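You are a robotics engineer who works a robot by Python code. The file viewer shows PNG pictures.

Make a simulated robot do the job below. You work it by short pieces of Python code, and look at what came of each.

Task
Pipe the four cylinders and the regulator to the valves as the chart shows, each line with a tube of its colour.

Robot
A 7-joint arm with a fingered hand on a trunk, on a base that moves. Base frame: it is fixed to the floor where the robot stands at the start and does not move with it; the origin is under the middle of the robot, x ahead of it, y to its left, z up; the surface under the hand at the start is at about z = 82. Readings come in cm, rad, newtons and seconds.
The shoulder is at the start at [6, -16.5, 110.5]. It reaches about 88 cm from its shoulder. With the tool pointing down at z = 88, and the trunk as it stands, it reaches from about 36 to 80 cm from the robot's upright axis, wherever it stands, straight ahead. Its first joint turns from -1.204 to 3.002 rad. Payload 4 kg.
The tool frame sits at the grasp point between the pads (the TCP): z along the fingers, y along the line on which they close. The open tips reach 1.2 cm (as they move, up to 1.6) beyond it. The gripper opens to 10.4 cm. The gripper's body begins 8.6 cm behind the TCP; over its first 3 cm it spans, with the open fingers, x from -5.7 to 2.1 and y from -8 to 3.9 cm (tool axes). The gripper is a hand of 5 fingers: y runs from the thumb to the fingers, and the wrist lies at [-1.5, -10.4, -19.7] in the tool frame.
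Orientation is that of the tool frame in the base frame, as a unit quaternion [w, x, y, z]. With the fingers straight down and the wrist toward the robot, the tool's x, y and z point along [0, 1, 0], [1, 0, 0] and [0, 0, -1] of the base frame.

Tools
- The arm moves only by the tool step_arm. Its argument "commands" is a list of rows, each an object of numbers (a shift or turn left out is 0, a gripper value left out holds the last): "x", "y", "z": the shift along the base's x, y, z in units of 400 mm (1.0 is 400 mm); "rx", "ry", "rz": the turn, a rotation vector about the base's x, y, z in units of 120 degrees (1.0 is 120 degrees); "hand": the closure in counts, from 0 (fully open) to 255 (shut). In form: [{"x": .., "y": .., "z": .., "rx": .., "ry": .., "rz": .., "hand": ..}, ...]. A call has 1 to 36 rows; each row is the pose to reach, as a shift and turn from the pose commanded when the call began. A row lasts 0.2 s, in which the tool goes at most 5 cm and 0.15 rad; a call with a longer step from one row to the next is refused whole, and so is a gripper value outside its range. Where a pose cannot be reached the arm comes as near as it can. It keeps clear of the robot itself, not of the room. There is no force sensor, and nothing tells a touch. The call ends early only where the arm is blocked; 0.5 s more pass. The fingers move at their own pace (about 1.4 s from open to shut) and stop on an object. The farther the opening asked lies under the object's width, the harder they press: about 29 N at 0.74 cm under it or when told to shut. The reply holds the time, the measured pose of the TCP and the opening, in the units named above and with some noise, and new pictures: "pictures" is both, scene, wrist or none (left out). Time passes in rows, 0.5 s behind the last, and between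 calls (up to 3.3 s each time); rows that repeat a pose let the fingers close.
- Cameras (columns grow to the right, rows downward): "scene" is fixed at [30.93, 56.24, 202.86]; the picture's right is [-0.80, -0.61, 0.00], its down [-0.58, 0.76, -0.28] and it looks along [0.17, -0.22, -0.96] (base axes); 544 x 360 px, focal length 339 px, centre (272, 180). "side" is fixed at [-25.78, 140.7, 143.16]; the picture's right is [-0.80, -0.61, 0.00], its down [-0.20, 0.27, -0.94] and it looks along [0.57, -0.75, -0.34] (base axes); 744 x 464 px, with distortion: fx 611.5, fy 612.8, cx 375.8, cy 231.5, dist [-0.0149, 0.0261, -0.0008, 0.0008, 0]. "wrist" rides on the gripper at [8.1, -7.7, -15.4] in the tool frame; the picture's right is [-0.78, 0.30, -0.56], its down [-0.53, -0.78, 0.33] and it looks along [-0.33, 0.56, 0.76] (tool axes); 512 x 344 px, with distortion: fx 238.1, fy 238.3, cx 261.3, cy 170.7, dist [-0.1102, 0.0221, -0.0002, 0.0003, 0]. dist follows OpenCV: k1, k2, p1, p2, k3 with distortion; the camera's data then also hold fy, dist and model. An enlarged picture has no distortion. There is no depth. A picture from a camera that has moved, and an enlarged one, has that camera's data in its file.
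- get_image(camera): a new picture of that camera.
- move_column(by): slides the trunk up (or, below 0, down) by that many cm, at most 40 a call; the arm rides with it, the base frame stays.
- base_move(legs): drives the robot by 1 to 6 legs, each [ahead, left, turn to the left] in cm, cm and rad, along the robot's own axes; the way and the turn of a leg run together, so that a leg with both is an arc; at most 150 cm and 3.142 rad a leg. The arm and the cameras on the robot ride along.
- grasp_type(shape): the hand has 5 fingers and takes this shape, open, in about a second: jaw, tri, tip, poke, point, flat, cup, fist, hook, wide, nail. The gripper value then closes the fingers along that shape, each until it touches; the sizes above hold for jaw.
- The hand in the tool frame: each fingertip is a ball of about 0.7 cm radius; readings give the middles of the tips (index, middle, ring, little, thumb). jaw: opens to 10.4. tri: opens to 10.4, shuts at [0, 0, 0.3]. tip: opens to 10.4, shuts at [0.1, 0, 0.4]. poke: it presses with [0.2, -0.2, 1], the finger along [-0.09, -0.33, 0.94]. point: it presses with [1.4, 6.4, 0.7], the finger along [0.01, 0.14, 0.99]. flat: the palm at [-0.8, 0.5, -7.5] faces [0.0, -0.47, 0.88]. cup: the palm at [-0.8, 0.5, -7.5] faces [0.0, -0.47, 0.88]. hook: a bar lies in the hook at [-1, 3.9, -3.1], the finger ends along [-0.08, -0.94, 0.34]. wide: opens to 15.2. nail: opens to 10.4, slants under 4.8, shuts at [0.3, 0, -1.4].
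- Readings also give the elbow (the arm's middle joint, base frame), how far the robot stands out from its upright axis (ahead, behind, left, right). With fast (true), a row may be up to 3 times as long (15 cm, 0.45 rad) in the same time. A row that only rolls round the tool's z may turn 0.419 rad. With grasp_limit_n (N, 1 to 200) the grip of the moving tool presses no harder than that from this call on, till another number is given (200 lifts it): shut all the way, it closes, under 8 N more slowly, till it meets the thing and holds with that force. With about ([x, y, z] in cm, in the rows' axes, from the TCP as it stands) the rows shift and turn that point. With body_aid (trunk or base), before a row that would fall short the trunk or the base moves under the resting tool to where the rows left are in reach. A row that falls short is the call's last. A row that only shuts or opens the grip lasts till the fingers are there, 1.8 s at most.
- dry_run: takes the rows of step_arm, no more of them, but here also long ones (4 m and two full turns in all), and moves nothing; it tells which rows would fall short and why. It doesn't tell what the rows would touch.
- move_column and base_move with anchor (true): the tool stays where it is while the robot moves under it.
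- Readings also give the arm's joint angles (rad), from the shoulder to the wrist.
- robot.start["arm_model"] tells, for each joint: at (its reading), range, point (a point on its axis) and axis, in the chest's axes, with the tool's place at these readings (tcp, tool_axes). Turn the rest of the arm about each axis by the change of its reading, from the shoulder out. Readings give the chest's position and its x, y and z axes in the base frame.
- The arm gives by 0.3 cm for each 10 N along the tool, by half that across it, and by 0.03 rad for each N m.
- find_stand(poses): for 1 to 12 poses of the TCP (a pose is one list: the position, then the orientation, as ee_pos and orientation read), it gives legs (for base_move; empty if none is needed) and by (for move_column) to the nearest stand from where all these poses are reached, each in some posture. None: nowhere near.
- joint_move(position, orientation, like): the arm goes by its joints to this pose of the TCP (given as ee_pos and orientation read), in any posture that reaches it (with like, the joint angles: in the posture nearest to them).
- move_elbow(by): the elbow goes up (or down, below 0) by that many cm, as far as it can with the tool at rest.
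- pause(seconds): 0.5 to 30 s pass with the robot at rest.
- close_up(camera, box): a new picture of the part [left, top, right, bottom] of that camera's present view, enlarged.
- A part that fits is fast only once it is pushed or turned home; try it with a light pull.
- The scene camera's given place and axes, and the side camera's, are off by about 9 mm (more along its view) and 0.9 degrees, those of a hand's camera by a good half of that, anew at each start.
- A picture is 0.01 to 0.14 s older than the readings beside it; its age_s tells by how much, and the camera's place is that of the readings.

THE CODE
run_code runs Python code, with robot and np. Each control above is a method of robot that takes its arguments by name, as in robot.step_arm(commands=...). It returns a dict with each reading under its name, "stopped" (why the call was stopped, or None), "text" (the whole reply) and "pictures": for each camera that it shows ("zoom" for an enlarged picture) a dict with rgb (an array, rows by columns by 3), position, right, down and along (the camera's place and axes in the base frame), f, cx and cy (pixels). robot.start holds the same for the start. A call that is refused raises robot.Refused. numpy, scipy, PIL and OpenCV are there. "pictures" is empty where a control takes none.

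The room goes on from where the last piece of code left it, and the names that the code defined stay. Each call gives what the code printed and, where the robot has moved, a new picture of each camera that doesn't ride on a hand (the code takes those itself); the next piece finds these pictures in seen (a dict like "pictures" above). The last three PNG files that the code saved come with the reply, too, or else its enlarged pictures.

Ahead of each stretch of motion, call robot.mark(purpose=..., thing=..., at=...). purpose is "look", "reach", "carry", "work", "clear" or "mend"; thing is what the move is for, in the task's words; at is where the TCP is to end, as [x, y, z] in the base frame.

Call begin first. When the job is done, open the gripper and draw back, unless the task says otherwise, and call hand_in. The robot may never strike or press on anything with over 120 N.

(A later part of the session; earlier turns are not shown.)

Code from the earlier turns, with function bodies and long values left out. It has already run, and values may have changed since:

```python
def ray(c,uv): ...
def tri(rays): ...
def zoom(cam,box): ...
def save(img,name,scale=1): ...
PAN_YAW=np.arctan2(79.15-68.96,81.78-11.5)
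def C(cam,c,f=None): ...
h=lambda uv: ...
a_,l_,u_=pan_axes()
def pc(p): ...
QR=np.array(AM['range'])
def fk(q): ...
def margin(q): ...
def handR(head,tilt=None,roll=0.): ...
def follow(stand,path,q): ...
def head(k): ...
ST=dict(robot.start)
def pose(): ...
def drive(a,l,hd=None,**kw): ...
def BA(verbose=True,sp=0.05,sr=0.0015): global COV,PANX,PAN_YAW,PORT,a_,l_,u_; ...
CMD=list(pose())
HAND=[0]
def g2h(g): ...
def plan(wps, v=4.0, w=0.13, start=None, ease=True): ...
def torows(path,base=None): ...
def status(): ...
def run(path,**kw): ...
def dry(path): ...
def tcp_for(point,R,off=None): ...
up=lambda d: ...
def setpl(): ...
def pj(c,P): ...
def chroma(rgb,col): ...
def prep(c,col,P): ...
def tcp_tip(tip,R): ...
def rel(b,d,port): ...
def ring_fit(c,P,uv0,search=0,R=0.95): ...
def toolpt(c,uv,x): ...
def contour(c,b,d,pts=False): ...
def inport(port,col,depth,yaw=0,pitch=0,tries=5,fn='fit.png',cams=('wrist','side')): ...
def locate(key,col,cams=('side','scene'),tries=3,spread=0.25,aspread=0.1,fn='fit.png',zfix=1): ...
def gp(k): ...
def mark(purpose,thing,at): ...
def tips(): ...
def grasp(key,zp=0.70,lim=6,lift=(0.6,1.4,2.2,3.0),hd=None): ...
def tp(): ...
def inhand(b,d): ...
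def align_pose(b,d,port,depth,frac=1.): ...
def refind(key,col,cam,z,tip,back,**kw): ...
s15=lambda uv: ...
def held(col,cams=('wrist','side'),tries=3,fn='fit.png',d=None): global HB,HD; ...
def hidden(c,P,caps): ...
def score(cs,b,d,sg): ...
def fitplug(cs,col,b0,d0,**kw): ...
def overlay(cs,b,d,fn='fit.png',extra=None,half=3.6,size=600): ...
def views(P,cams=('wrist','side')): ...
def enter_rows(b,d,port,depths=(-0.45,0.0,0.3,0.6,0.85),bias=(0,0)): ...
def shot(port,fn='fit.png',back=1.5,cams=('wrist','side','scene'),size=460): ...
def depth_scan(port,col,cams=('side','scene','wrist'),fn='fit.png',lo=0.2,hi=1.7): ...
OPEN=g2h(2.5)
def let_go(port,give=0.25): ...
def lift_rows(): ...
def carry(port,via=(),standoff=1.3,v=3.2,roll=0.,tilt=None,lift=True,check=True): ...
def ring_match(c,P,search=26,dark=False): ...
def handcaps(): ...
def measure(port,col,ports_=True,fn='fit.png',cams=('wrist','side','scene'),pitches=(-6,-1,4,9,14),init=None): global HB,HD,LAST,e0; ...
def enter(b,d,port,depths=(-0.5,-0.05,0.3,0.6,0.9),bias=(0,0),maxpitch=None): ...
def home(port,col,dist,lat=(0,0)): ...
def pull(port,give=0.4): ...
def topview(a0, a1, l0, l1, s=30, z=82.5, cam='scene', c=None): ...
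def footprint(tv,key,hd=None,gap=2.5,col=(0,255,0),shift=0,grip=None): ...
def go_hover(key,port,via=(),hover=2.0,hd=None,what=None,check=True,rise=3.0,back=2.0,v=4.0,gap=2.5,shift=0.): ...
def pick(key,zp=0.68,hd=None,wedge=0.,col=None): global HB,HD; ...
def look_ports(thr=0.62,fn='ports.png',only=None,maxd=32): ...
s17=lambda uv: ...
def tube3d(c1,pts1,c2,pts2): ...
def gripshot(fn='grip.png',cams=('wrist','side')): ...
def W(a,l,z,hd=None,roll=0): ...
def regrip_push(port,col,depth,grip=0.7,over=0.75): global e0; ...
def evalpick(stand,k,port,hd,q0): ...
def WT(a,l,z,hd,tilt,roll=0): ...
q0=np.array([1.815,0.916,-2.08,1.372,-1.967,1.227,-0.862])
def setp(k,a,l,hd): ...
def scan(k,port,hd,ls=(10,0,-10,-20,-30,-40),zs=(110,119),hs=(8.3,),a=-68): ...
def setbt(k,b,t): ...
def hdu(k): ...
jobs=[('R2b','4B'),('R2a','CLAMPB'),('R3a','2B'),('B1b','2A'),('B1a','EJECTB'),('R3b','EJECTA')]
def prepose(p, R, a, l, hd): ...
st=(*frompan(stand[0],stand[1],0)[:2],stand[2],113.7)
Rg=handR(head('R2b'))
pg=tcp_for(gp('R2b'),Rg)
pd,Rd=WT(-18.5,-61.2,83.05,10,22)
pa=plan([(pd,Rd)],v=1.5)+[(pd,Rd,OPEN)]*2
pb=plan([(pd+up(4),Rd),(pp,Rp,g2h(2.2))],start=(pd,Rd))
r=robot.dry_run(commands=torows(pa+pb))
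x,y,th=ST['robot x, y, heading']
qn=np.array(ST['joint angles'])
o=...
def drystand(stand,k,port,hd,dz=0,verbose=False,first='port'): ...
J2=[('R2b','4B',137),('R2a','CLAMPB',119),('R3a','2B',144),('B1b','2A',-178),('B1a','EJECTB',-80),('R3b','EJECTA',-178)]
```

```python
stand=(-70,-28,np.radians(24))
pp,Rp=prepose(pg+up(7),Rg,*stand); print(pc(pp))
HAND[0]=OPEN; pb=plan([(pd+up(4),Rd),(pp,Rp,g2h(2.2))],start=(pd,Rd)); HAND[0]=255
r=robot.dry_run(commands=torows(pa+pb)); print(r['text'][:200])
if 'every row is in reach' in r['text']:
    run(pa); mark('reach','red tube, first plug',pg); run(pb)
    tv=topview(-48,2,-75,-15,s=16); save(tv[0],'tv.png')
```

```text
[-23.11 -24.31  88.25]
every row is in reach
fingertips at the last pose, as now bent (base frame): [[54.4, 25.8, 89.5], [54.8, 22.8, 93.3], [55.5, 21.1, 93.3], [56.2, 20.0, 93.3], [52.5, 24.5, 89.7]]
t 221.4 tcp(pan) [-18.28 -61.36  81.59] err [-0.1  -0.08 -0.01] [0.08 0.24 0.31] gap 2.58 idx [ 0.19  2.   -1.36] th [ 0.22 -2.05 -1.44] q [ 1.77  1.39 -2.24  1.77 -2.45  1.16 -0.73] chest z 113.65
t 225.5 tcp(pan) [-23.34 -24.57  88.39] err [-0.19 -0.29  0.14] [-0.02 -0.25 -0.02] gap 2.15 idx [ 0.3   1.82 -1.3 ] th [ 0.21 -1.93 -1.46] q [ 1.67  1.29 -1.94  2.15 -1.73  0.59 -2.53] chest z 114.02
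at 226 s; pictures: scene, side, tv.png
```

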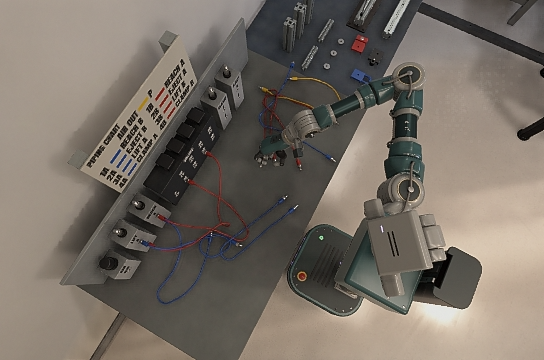

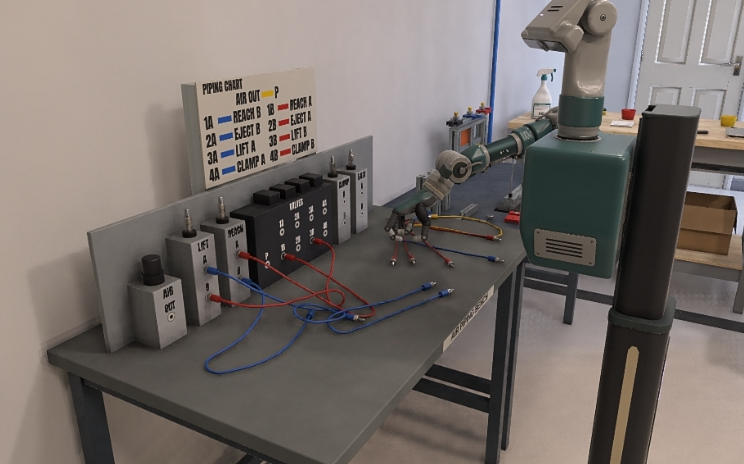

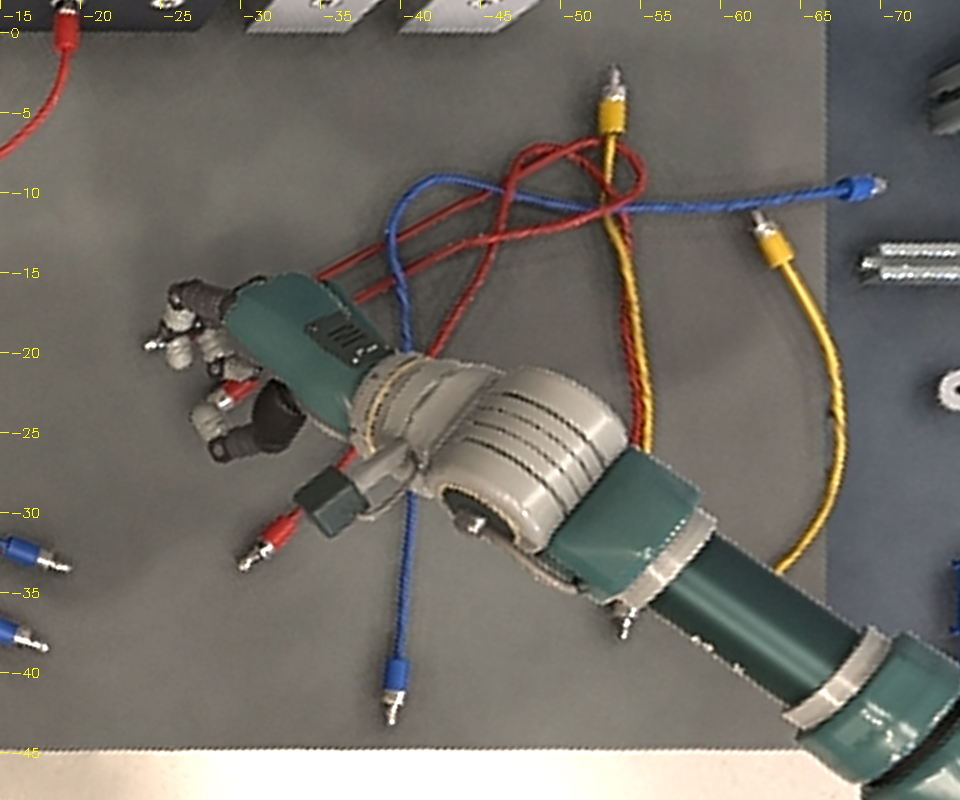

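```python
zs=zoom('side',[400,90,600,240]); save(np.clip(zs['rgb']*1.3,0,255),'zs.png',2)
zt=zoom('scene',[270,0,450,119]); save(np.clip(zt['rgb']*1.3,0,255),'zt.png',2)
print(pc(ST['elbow']),ST['stands out'])
```

```text
[-51.39 -58.52 114.21] [51.2, 24.0, 24.0, 56.3]
at 226 s; pictures: zs.png, zt.png
```

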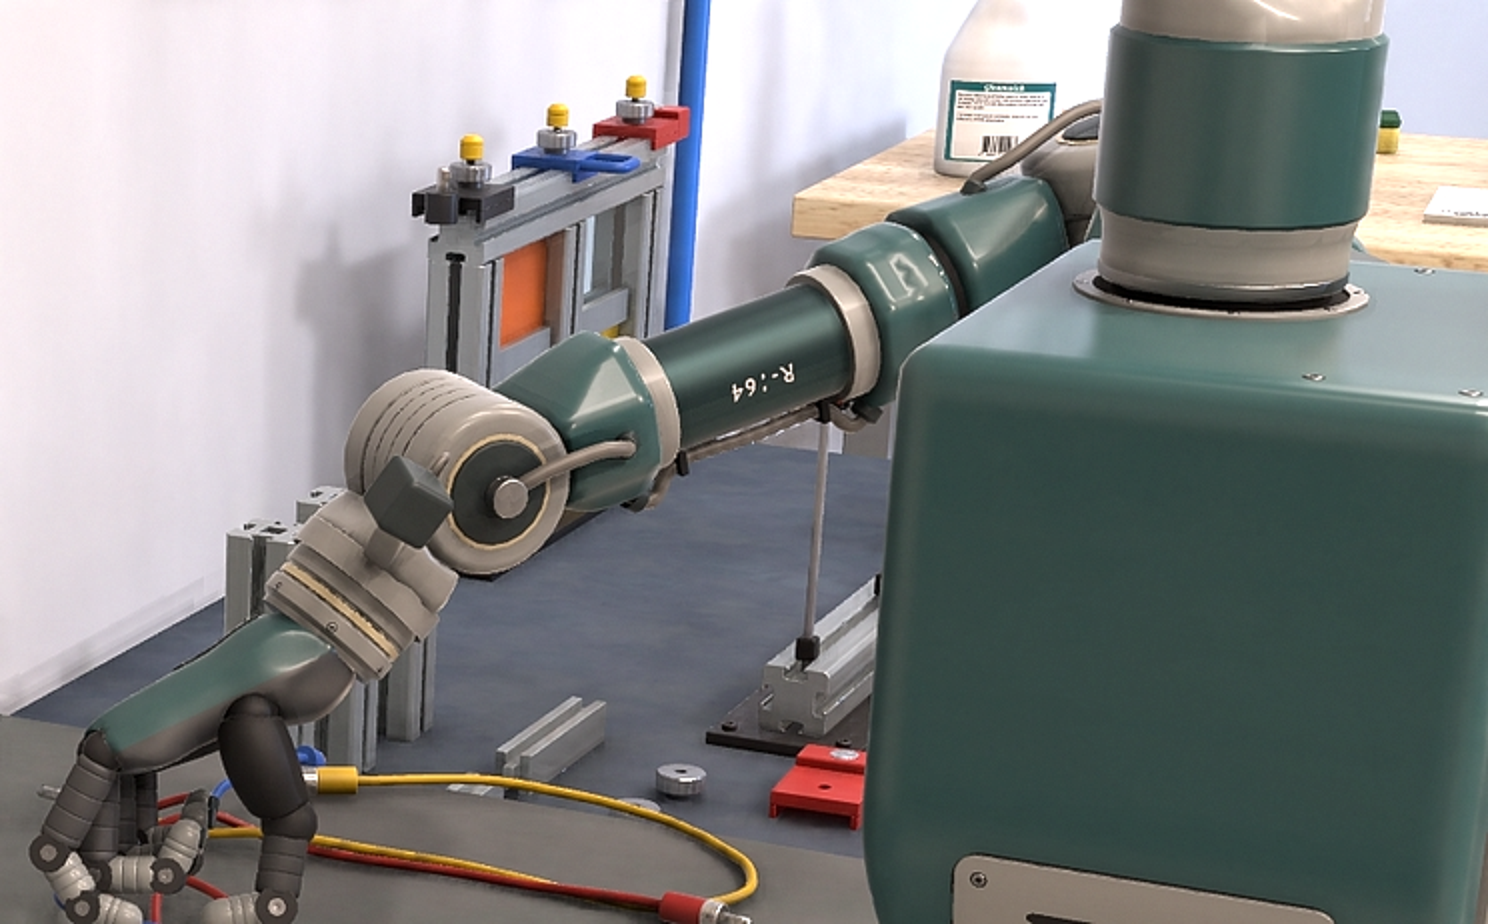

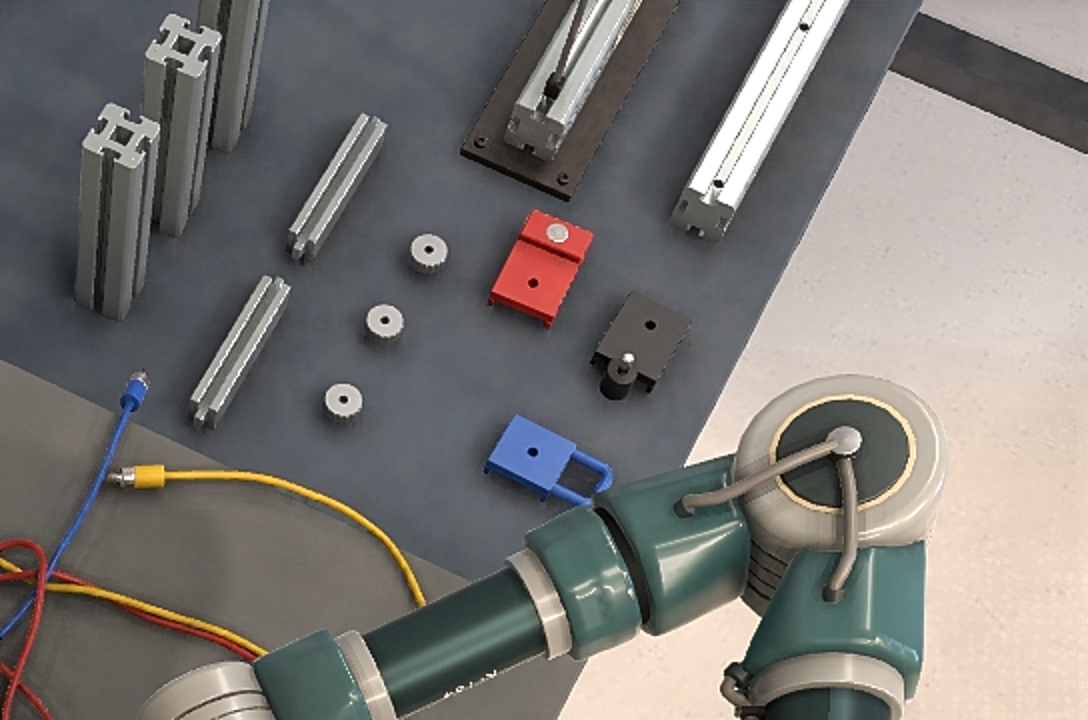

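```python
cs_,ct_=C('side',zs),C('scene',zt)
for n,u1,u2 in [('rod foot',(808,648),(553,85)),('profile top',(262,528),(120,135)),('washer',(681,771),(428,249))]:
    P_,e=tri([ray(cs_,h(u1)),ray(ct_,h(u2))]); print(n,pc(P_),np.round(e,2))
r=drive(stand[0],stand[1],stand[2]); CMD[:]=pose(); status()
ok=go_hover('R2b',None,gap=2.2,what='red tube, first plug')
if ok: locate('R2b','R',cams=('wrist','side'))
```

```text
rod foot [ -23.89 -108.22   79.38] [0.04 0.04]
profile top [ -1.67 -80.5   90.11] [0.28 0.28]
washer [-21.26 -94.25  75.43] [0.02 0.02]
leg [ -3.96 -18.04   0.28] now [-70.   -28.44] 24.0
t 227.8 tcp(pan) [-22.59 -30.38  88.35] err [0. 0. 0.] [0. 0. 0.] gap 2.15 idx [ 0.3   1.82 -1.3 ] th [ 0.21 -1.93 -1.46] q [ 1.75  1.29 -2.04  2.15 -1.72  0.56 -2.52] chest z 113.98
t 228.7 tcp(pan) [-22.09 -29.63  83.26] err [0.23 0.   0.01] [-0.1  0.1  0. ] gap 2.15 idx [ 0.3   1.82 -1.3 ] th [ 0.21 -1.93 -1.46] q [ 1.62  1.21 -2.06  2.08 -1.86  0.44 -2.44] chest z 113.98
R2b score 83 back [-21.63 -30.6   82.7 ] head 137.6 pitch 0.0
at 229 s; pictures: scene, side, fit.png
```

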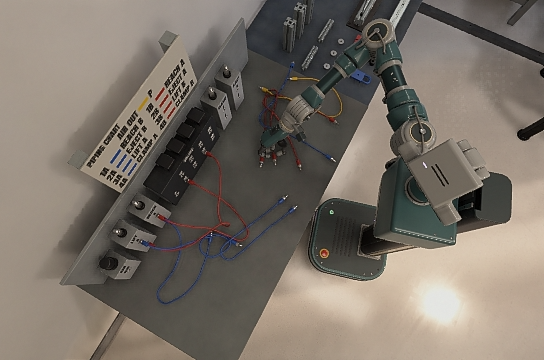

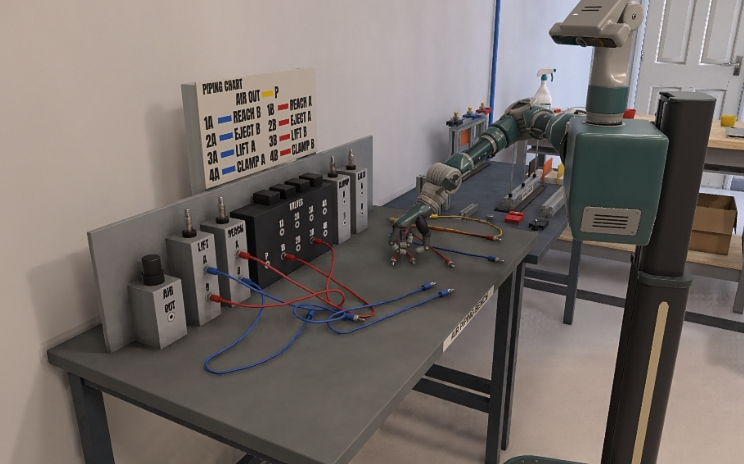

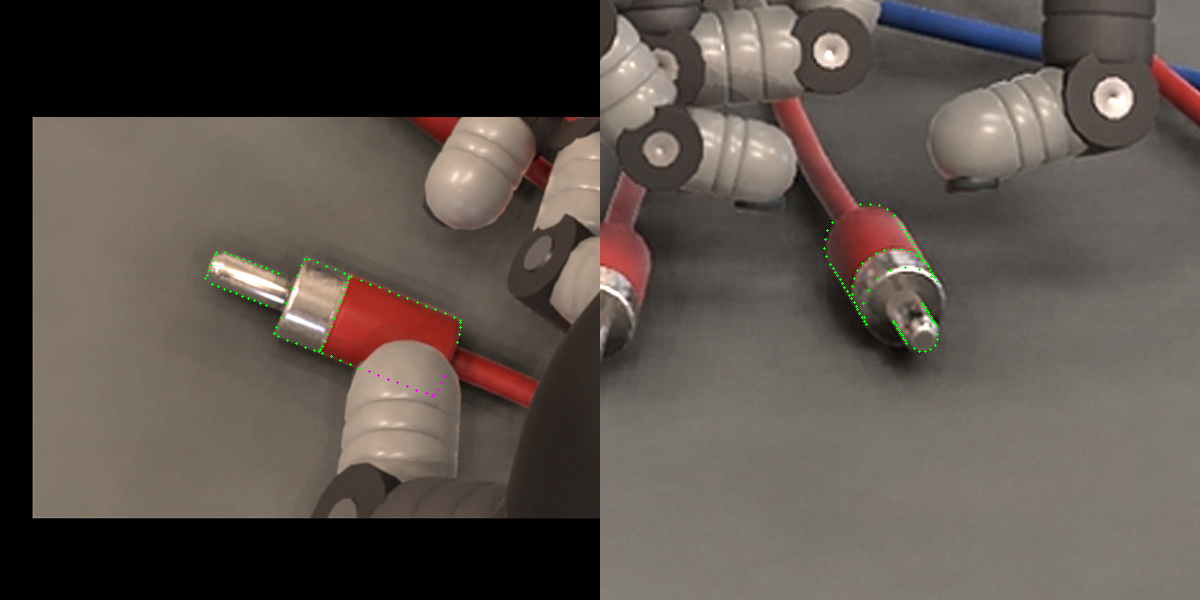

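```python
dist=pick('R2b',wedge=0.25,col='R')
```

```text
t 231.1 tcp(pan) [-22.41 -29.57  81.41] err [-0.16  0.06  0.18] [ 0.1   0.   -0.13] gap 0.92 idx [ 0.3   1.08 -1.31] th [ 0.29 -1.48 -1.52] q [ 1.57  1.2  -2.07  2.06 -1.91  0.41 -2.43] chest z 113.99
tips [-21.44 -29.06  82.74] [-23.37 -30.74  82.93] dist 2.57
at 231 s; pictures: scene, side, grip.png
```

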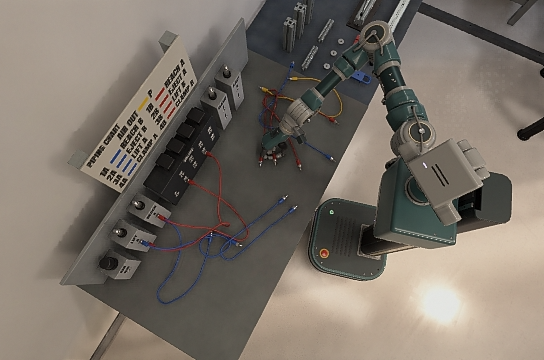

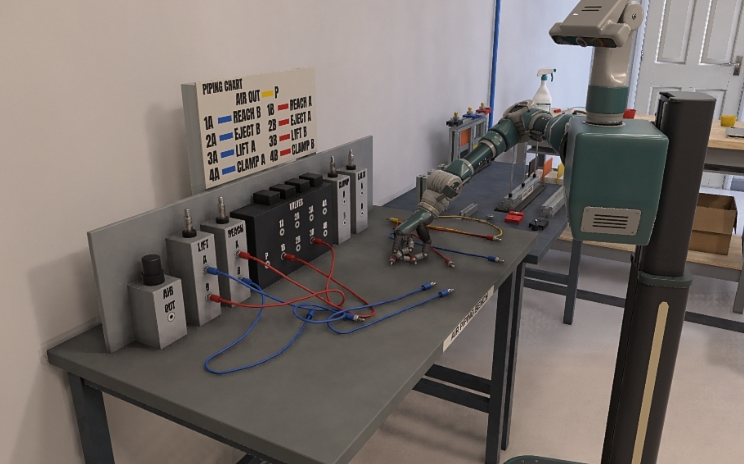

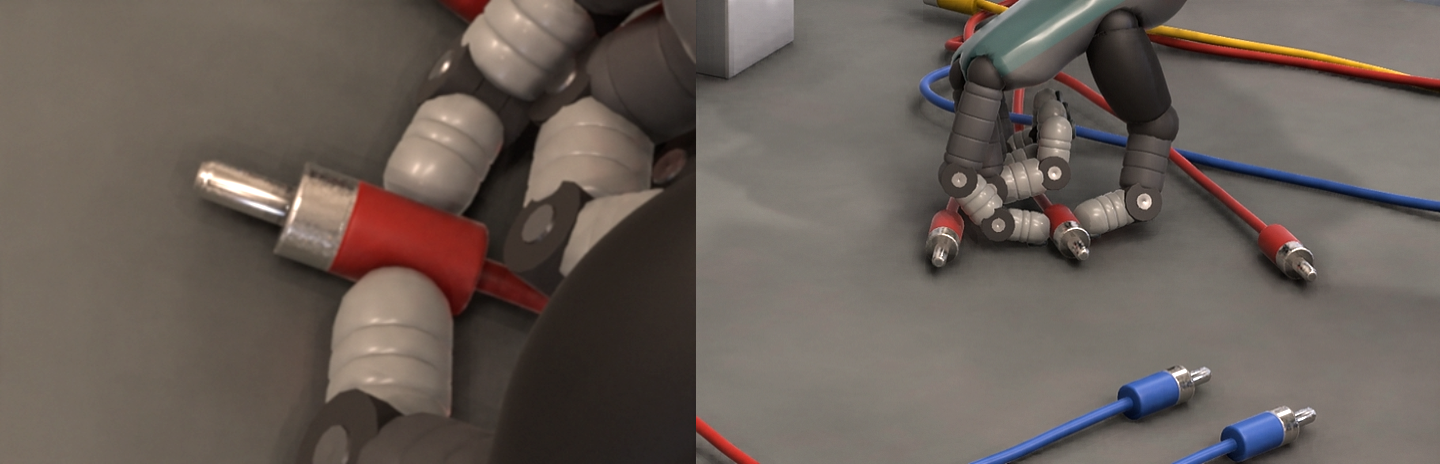

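```python
ok=carry('4B',via=[W(-17,-25,88,95,2),W(-10.5,-24,88.5,35,8)],roll=np.radians(10))
if ok: b,d=measure('4B','R')
```

```text
t 235.7 tcp(pan) [ -4.52 -23.63  85.93] err [-0.15  0.17 -0.11] [-0.49  0.24  0.06] gap 0.8 idx [ 0.29  1.02 -1.41] th [ 0.17 -1.29 -1.52] q [ 1.44  0.41 -1.63  1.36 -2.13  1.81 -0.2 ] chest z 114.01
tips [ -4.77 -24.87  87.16] [ -4.93 -22.61  87.6 ] dist 2.32
ports: 3A(0.16,-0.10;0.86 no) 4A(0.12,0.01;0.86) 4B(0.10,0.06;0.83) CLAMPA(0.17,0.02;0.75) CLAMPB(0.14,0.04;0.75) EJECTB(0.17,0.05;0.74)
BA cost 25.7 n 102 panel [72.84 52.92] 8.23 87.51 +- [0.04 0.04 0.   0.08]
  cands [(57, array([-1.63,  0.6 , -0.14])), (56, array([-1.63,  0.54, -0.16])), (56, array([-1.63,  0.58, -0.16])), (55, array([-1.63,  0.58, -0.15]))]
score 57 tip a,l,u [-1.63  0.6  -0.14]  yaw 7.0 pitch 4.4 in hand [-0.08 -0.05 -1.37] [ 0.94 -0.13  0.31]
at 236 s; pictures: scene, side, ports.png, fit.png
```

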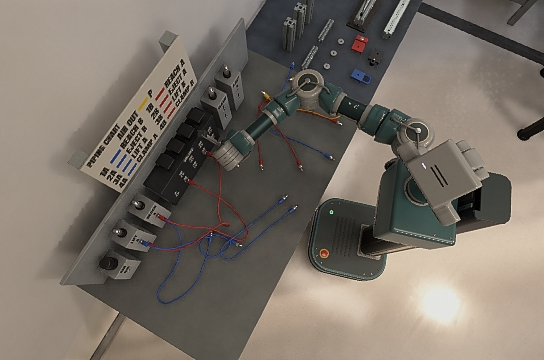

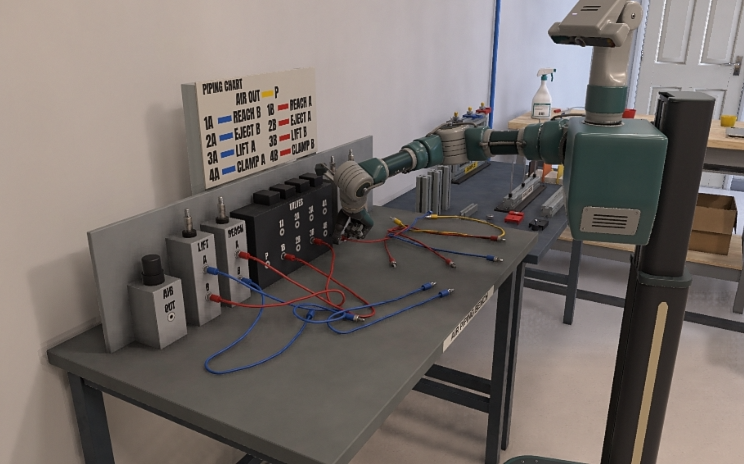

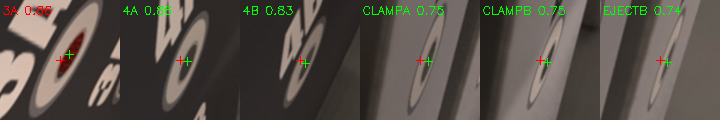

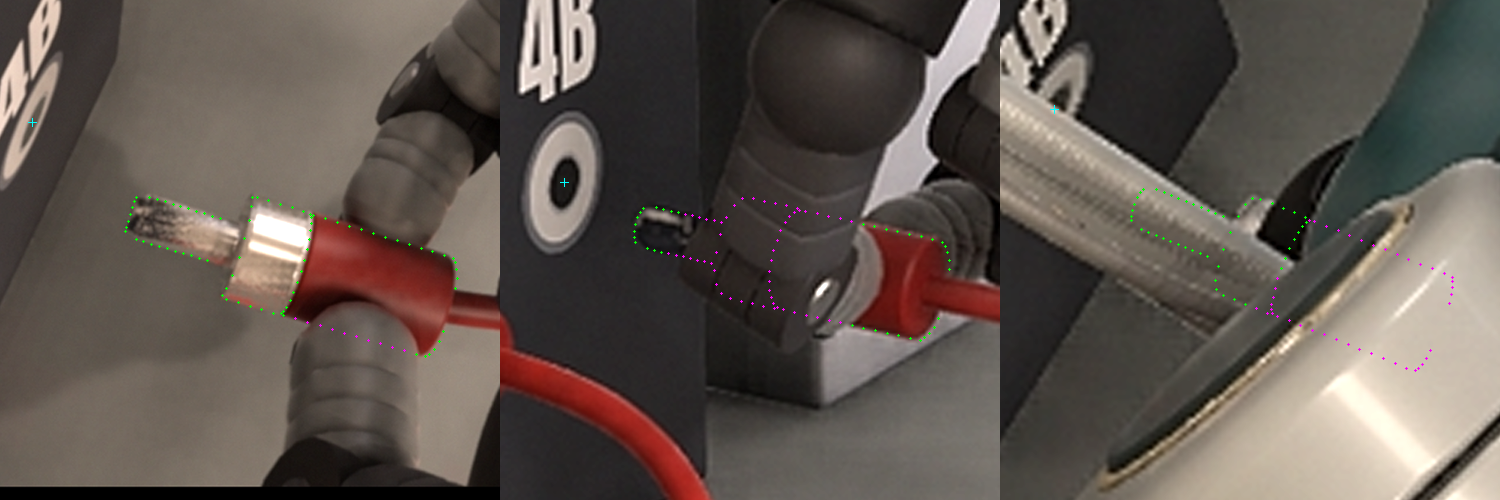

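```python
enter(b,d,'4B'); depth_scan('4B','R',lo=-0.3);
```

```text
t 237.9 tcp(pan) [ -2.14 -23.89  86.34] err [-0.3   0.15 -0.1 ] [-0.1   0.36  0.11] gap 0.74 idx [ 0.44  1.03 -1.31] th [ 0.31 -1.35 -1.49] q [ 1.44  0.35 -1.61  1.19 -2.11  1.81 -0.2 ] chest z 114.1
tips [ -2.36 -25.13  87.52] [ -2.27 -22.8   88.05] dist 2.39
give [-0.15  0.    0.01]
depth 4B side 0.81 (14) scene -0.27 (5) wrist 0.57 (20)
at 238 s; pictures: scene, side, fit.png
```

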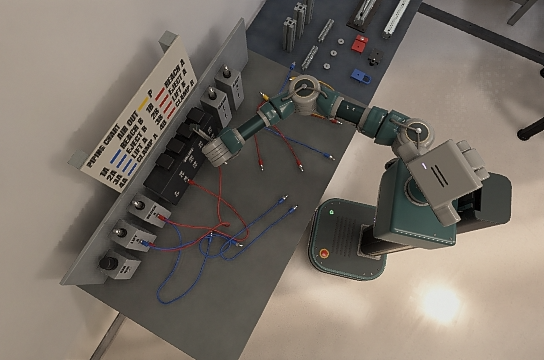

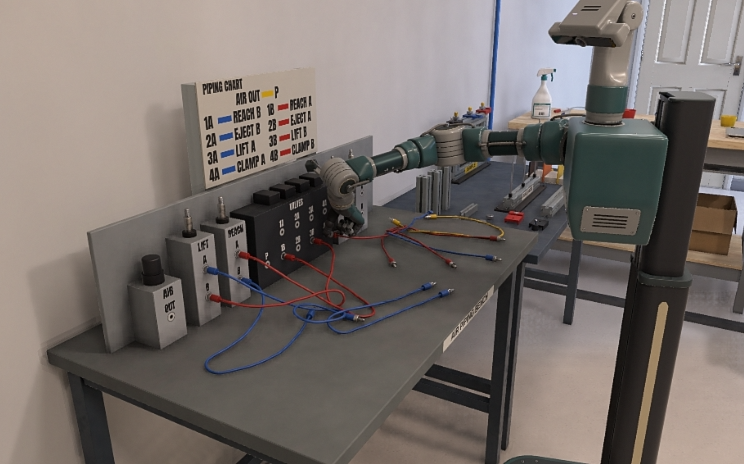

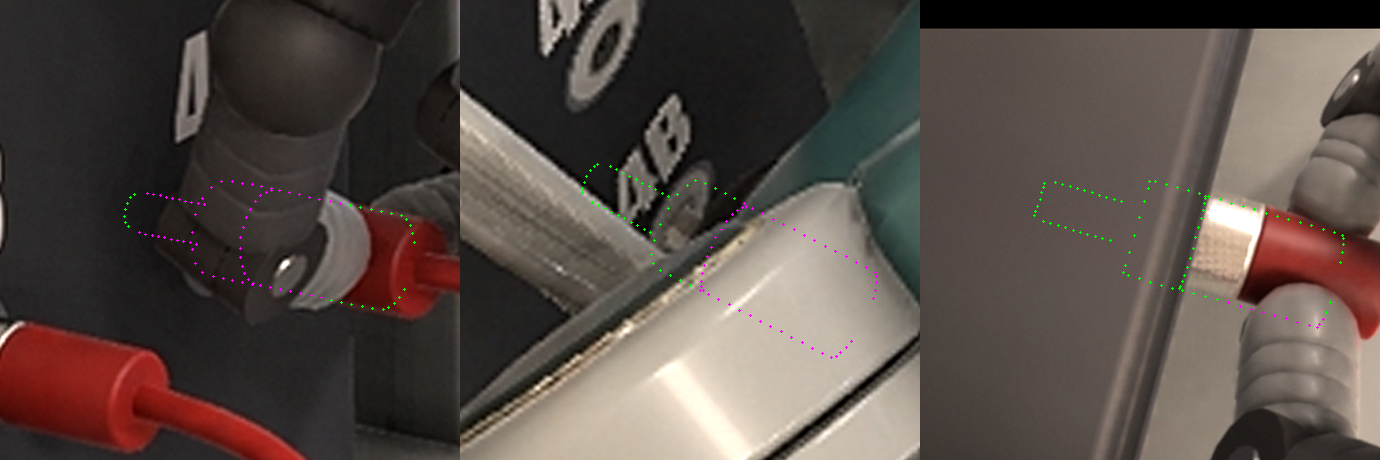

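```python
o,g=home('4B','R',1.2,(0,-0.1))
```

```text
t 239.4 tcp(pan) [ -1.33 -23.91  86.38] err [-0.68  0.08  0.04] [-0.12  0.47  0.23] gap 0.65 idx [ 0.44  1.03 -1.31] th [ 0.15 -1.19 -1.56] q [ 1.44  0.33 -1.61  1.13 -2.12  1.8  -0.23] chest z 114.13
tips [ -1.55 -25.14  87.56] [ -1.65 -22.95  88.07] dist 2.25
give [-0.54 -0.01  0.15]
depth 4B side 1.49 (14) scene 0.32 (0) wrist 1.49 (3)
at 240 s; pictures: scene, side, fit.png
```

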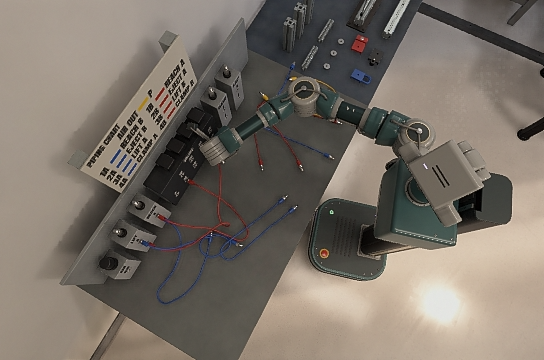

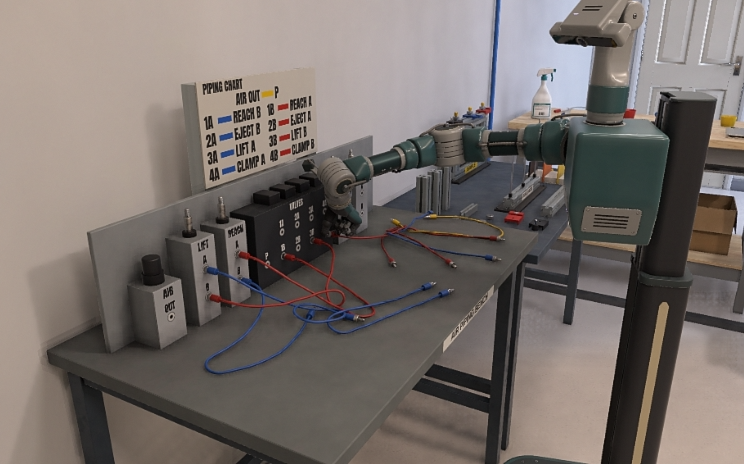

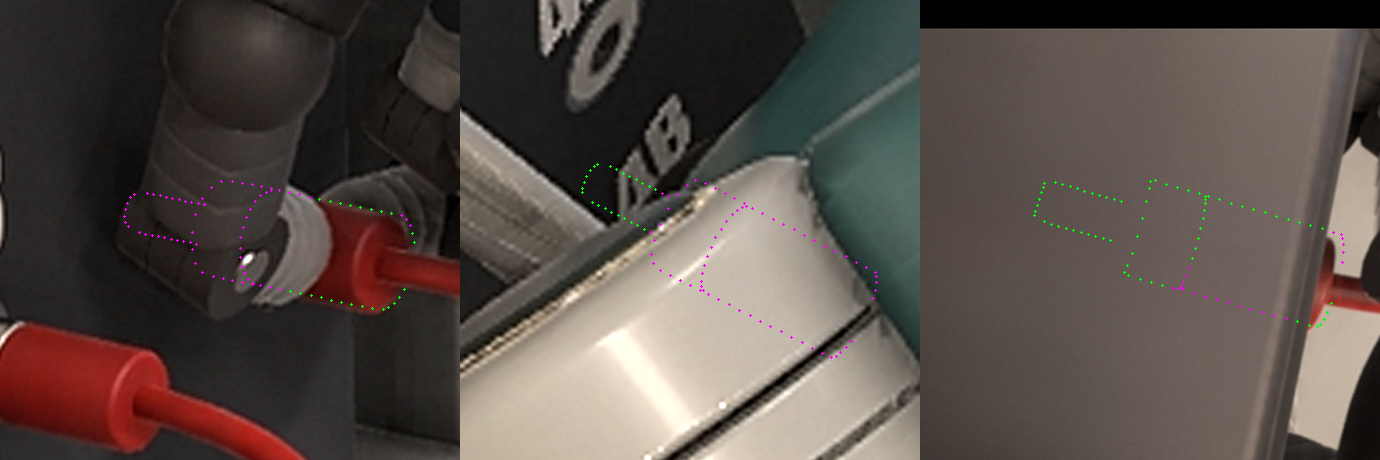

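```python
pull('4B',0.5); depth_scan('4B','R',cams=('side',),fn='d.png')
tv=topview(-48,2,-70,-10,s=18); save(tv[0],'tv.png')
zs=zoom('side',[340,190,520,302]); save(np.clip(zs['rgb']*1.35,0,255),'zs.png',2)
```

```text
t 240.7 tcp(pan) [ -1.6  -23.83  86.35] err [-0.06  0.25  0.01] [-0.12  0.24  0.21] gap 0.6 idx [ 0.29  0.89 -1.26] th [ 0.39 -1.24 -1.56] q [ 1.45  0.34 -1.61  1.17 -2.12  1.81 -0.21] chest z 114.13
give [0.09 0.07 0.12]
depth 4B side 1.46 (15)
at 241 s; pictures: scene, side, d.png, tv.png, zs.png
```

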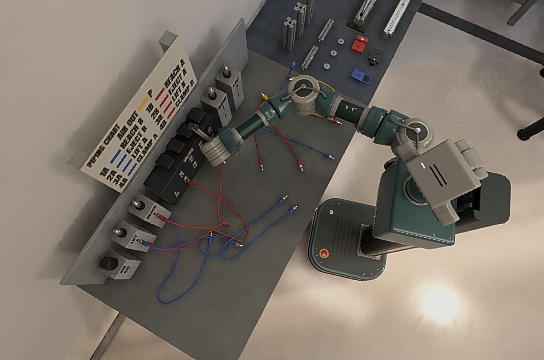

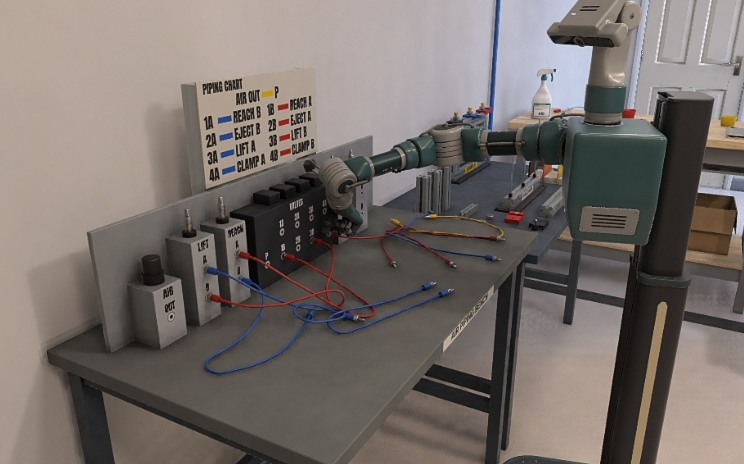

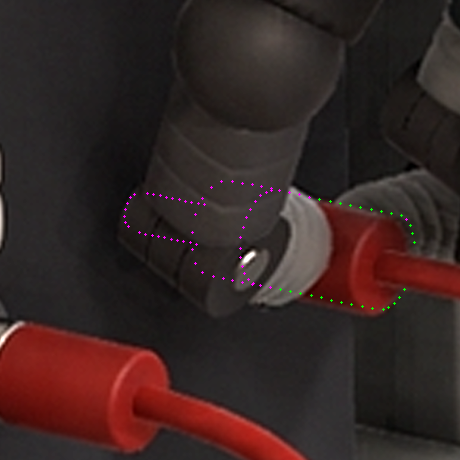

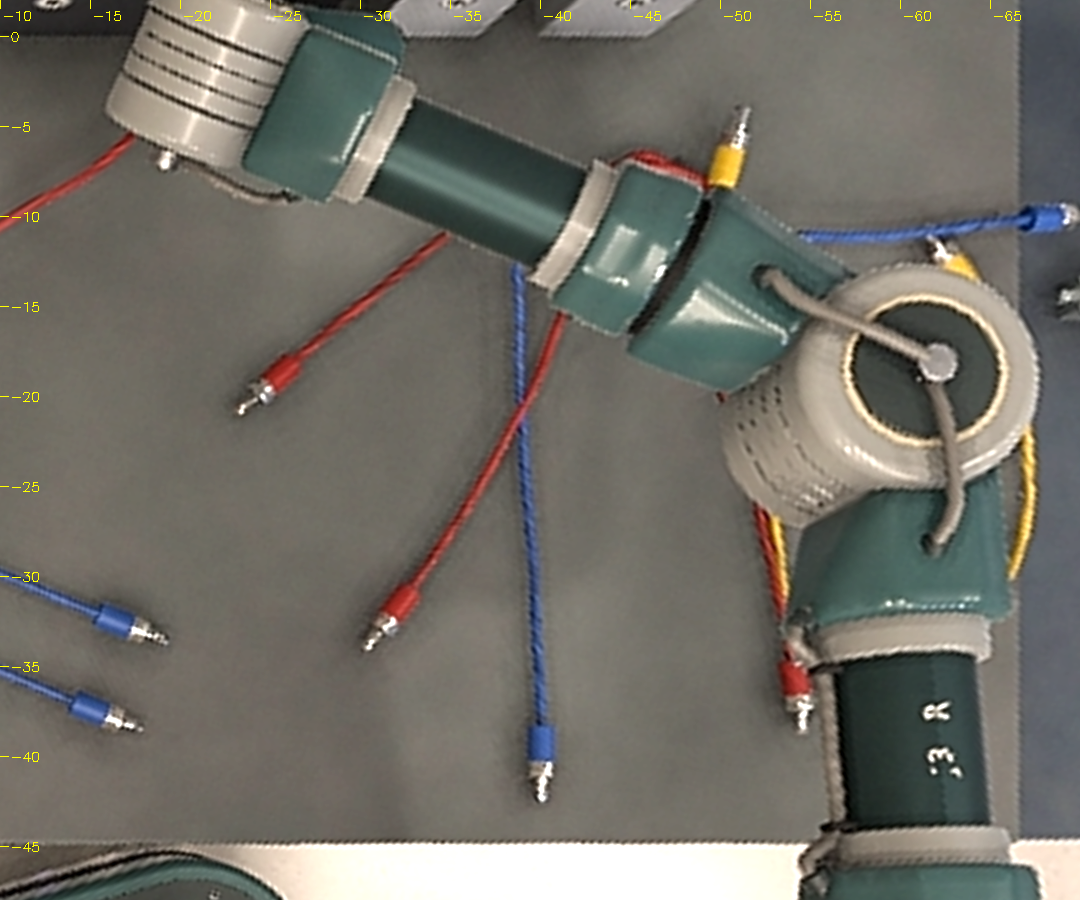

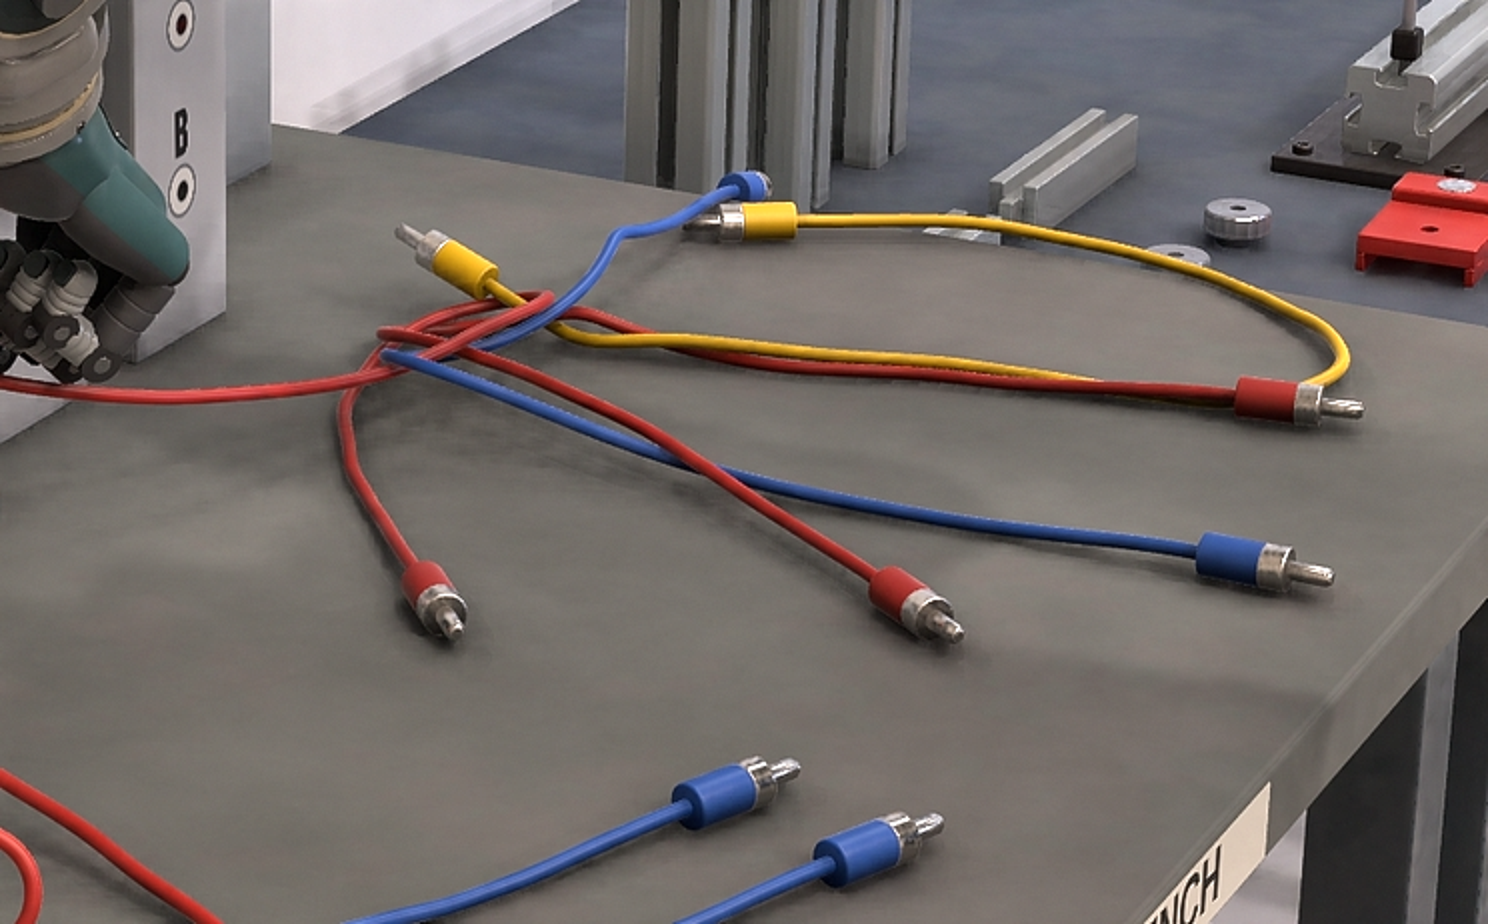

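```python
setbt('R2a',(-17.9,-26.4),(-21,-23.2)); locate('R2a','R',fn='f2.png')
ok=go_hover('R2a','4B',via=[W(-11,-25,92,50,6),W(-16.5,-25.5,90,110,0)],gap=2.3,what='red tube, second plug',rise=3.5)
if ok:
    locate('R2a','R',cams=('wrist','side')); depth_scan('4B','R',cams=('side','scene'),fn='d.png')
```

```text
R2a score 91 back [-18.27 -26.17  82.7 ] head 139.6 pitch 0.0
t 246.0 tcp(pan) [-19.16 -25.22  83.3 ] err [-0.23  0.    0.05] [ 0.14 -0.17 -0.29] gap 2.46 idx [ 0.16  1.87 -1.38] th [ 0.29 -1.98 -1.49] q [ 1.73  1.01 -2.18  1.96 -1.76  0.36 -2.44] chest z 113.67
R2a score 81 back [-18.24 -26.19  82.7 ] head 140.3 pitch 0.0
depth 4B side 1.34 (44) scene 1.34 (45)
at 246 s; pictures: scene, side, f2.png, fit.png, d.png
```

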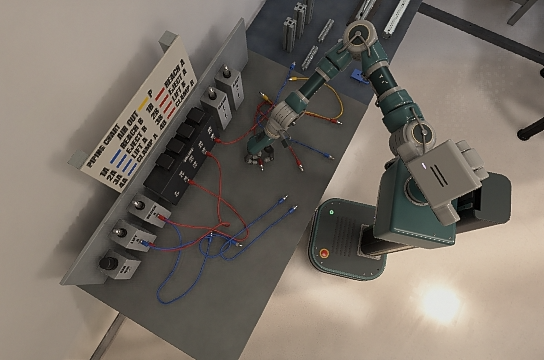

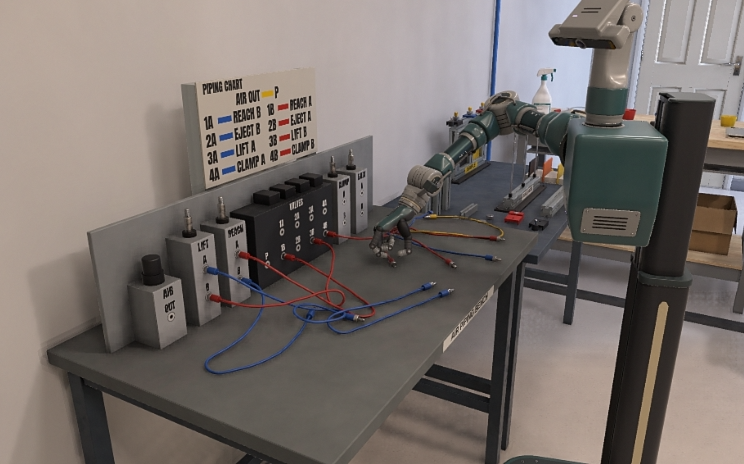

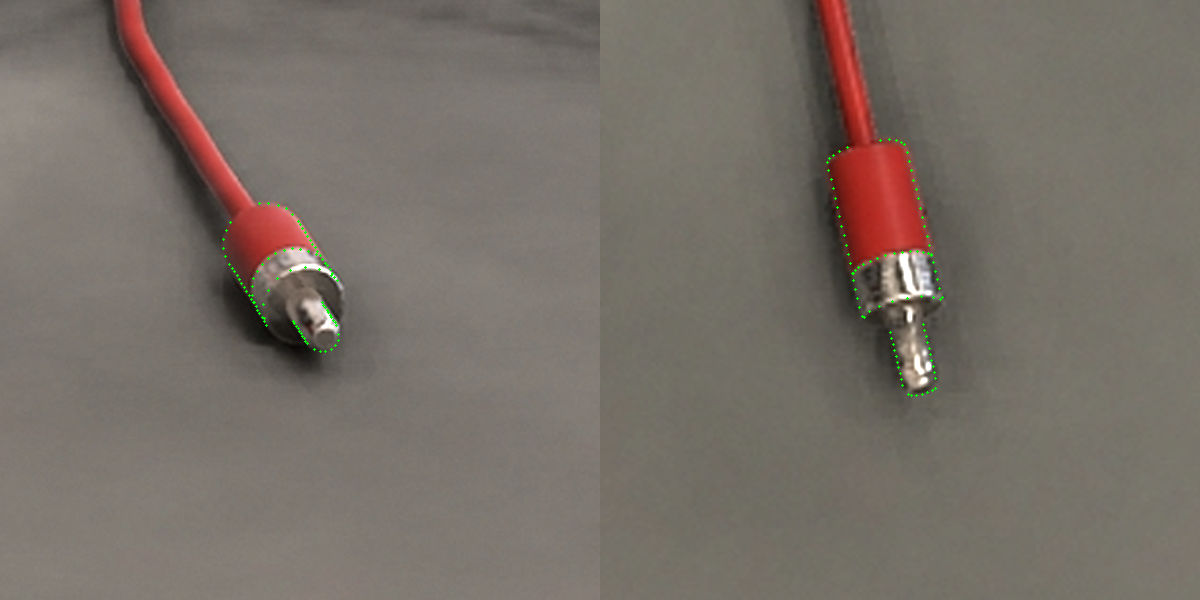

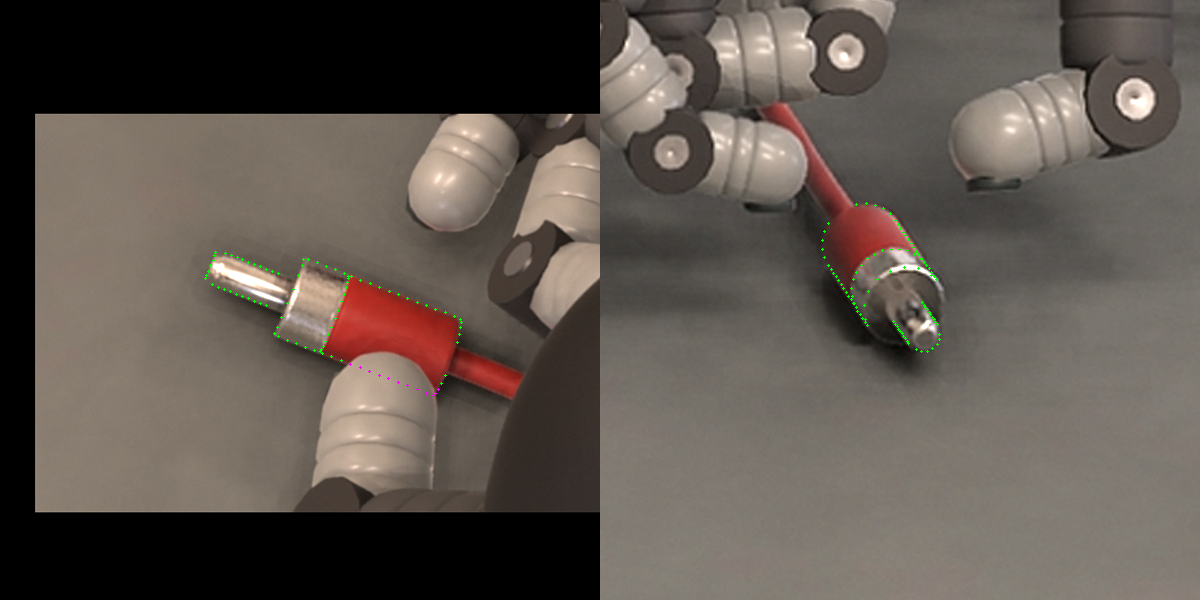

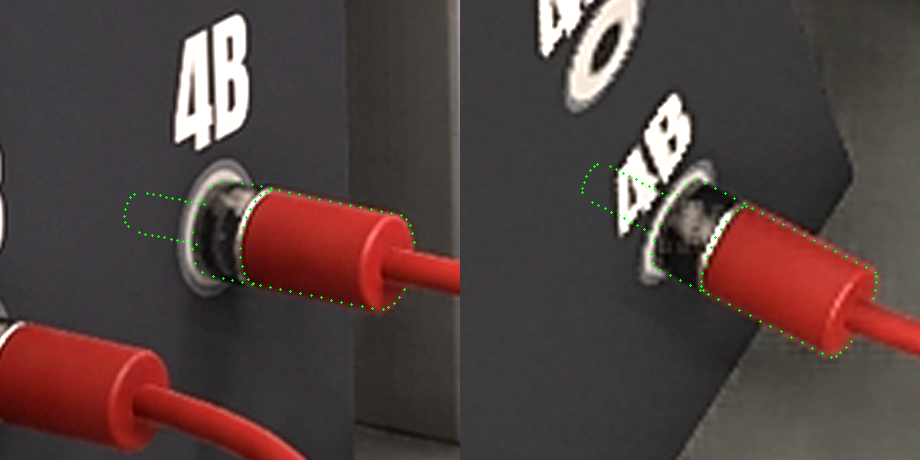

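```python
GRIP=0.7
dist=pick('R2a',col='R')
```

```text
t 248.2 tcp(pan) [-18.87 -25.16  81.32] err [-0.05  0.19  0.09] [0.36 0.04 0.31] gap 1.0 idx [ 0.28  1.02 -1.31] th [ 0.29 -1.43 -1.57] q [ 1.69  0.99 -2.19  1.91 -1.7   0.32 -2.54] chest z 113.68
tips [-17.96 -24.65  82.64] [-19.71 -26.37  82.88] dist 2.46
at 248 s; pictures: scene, side, grip.png
```

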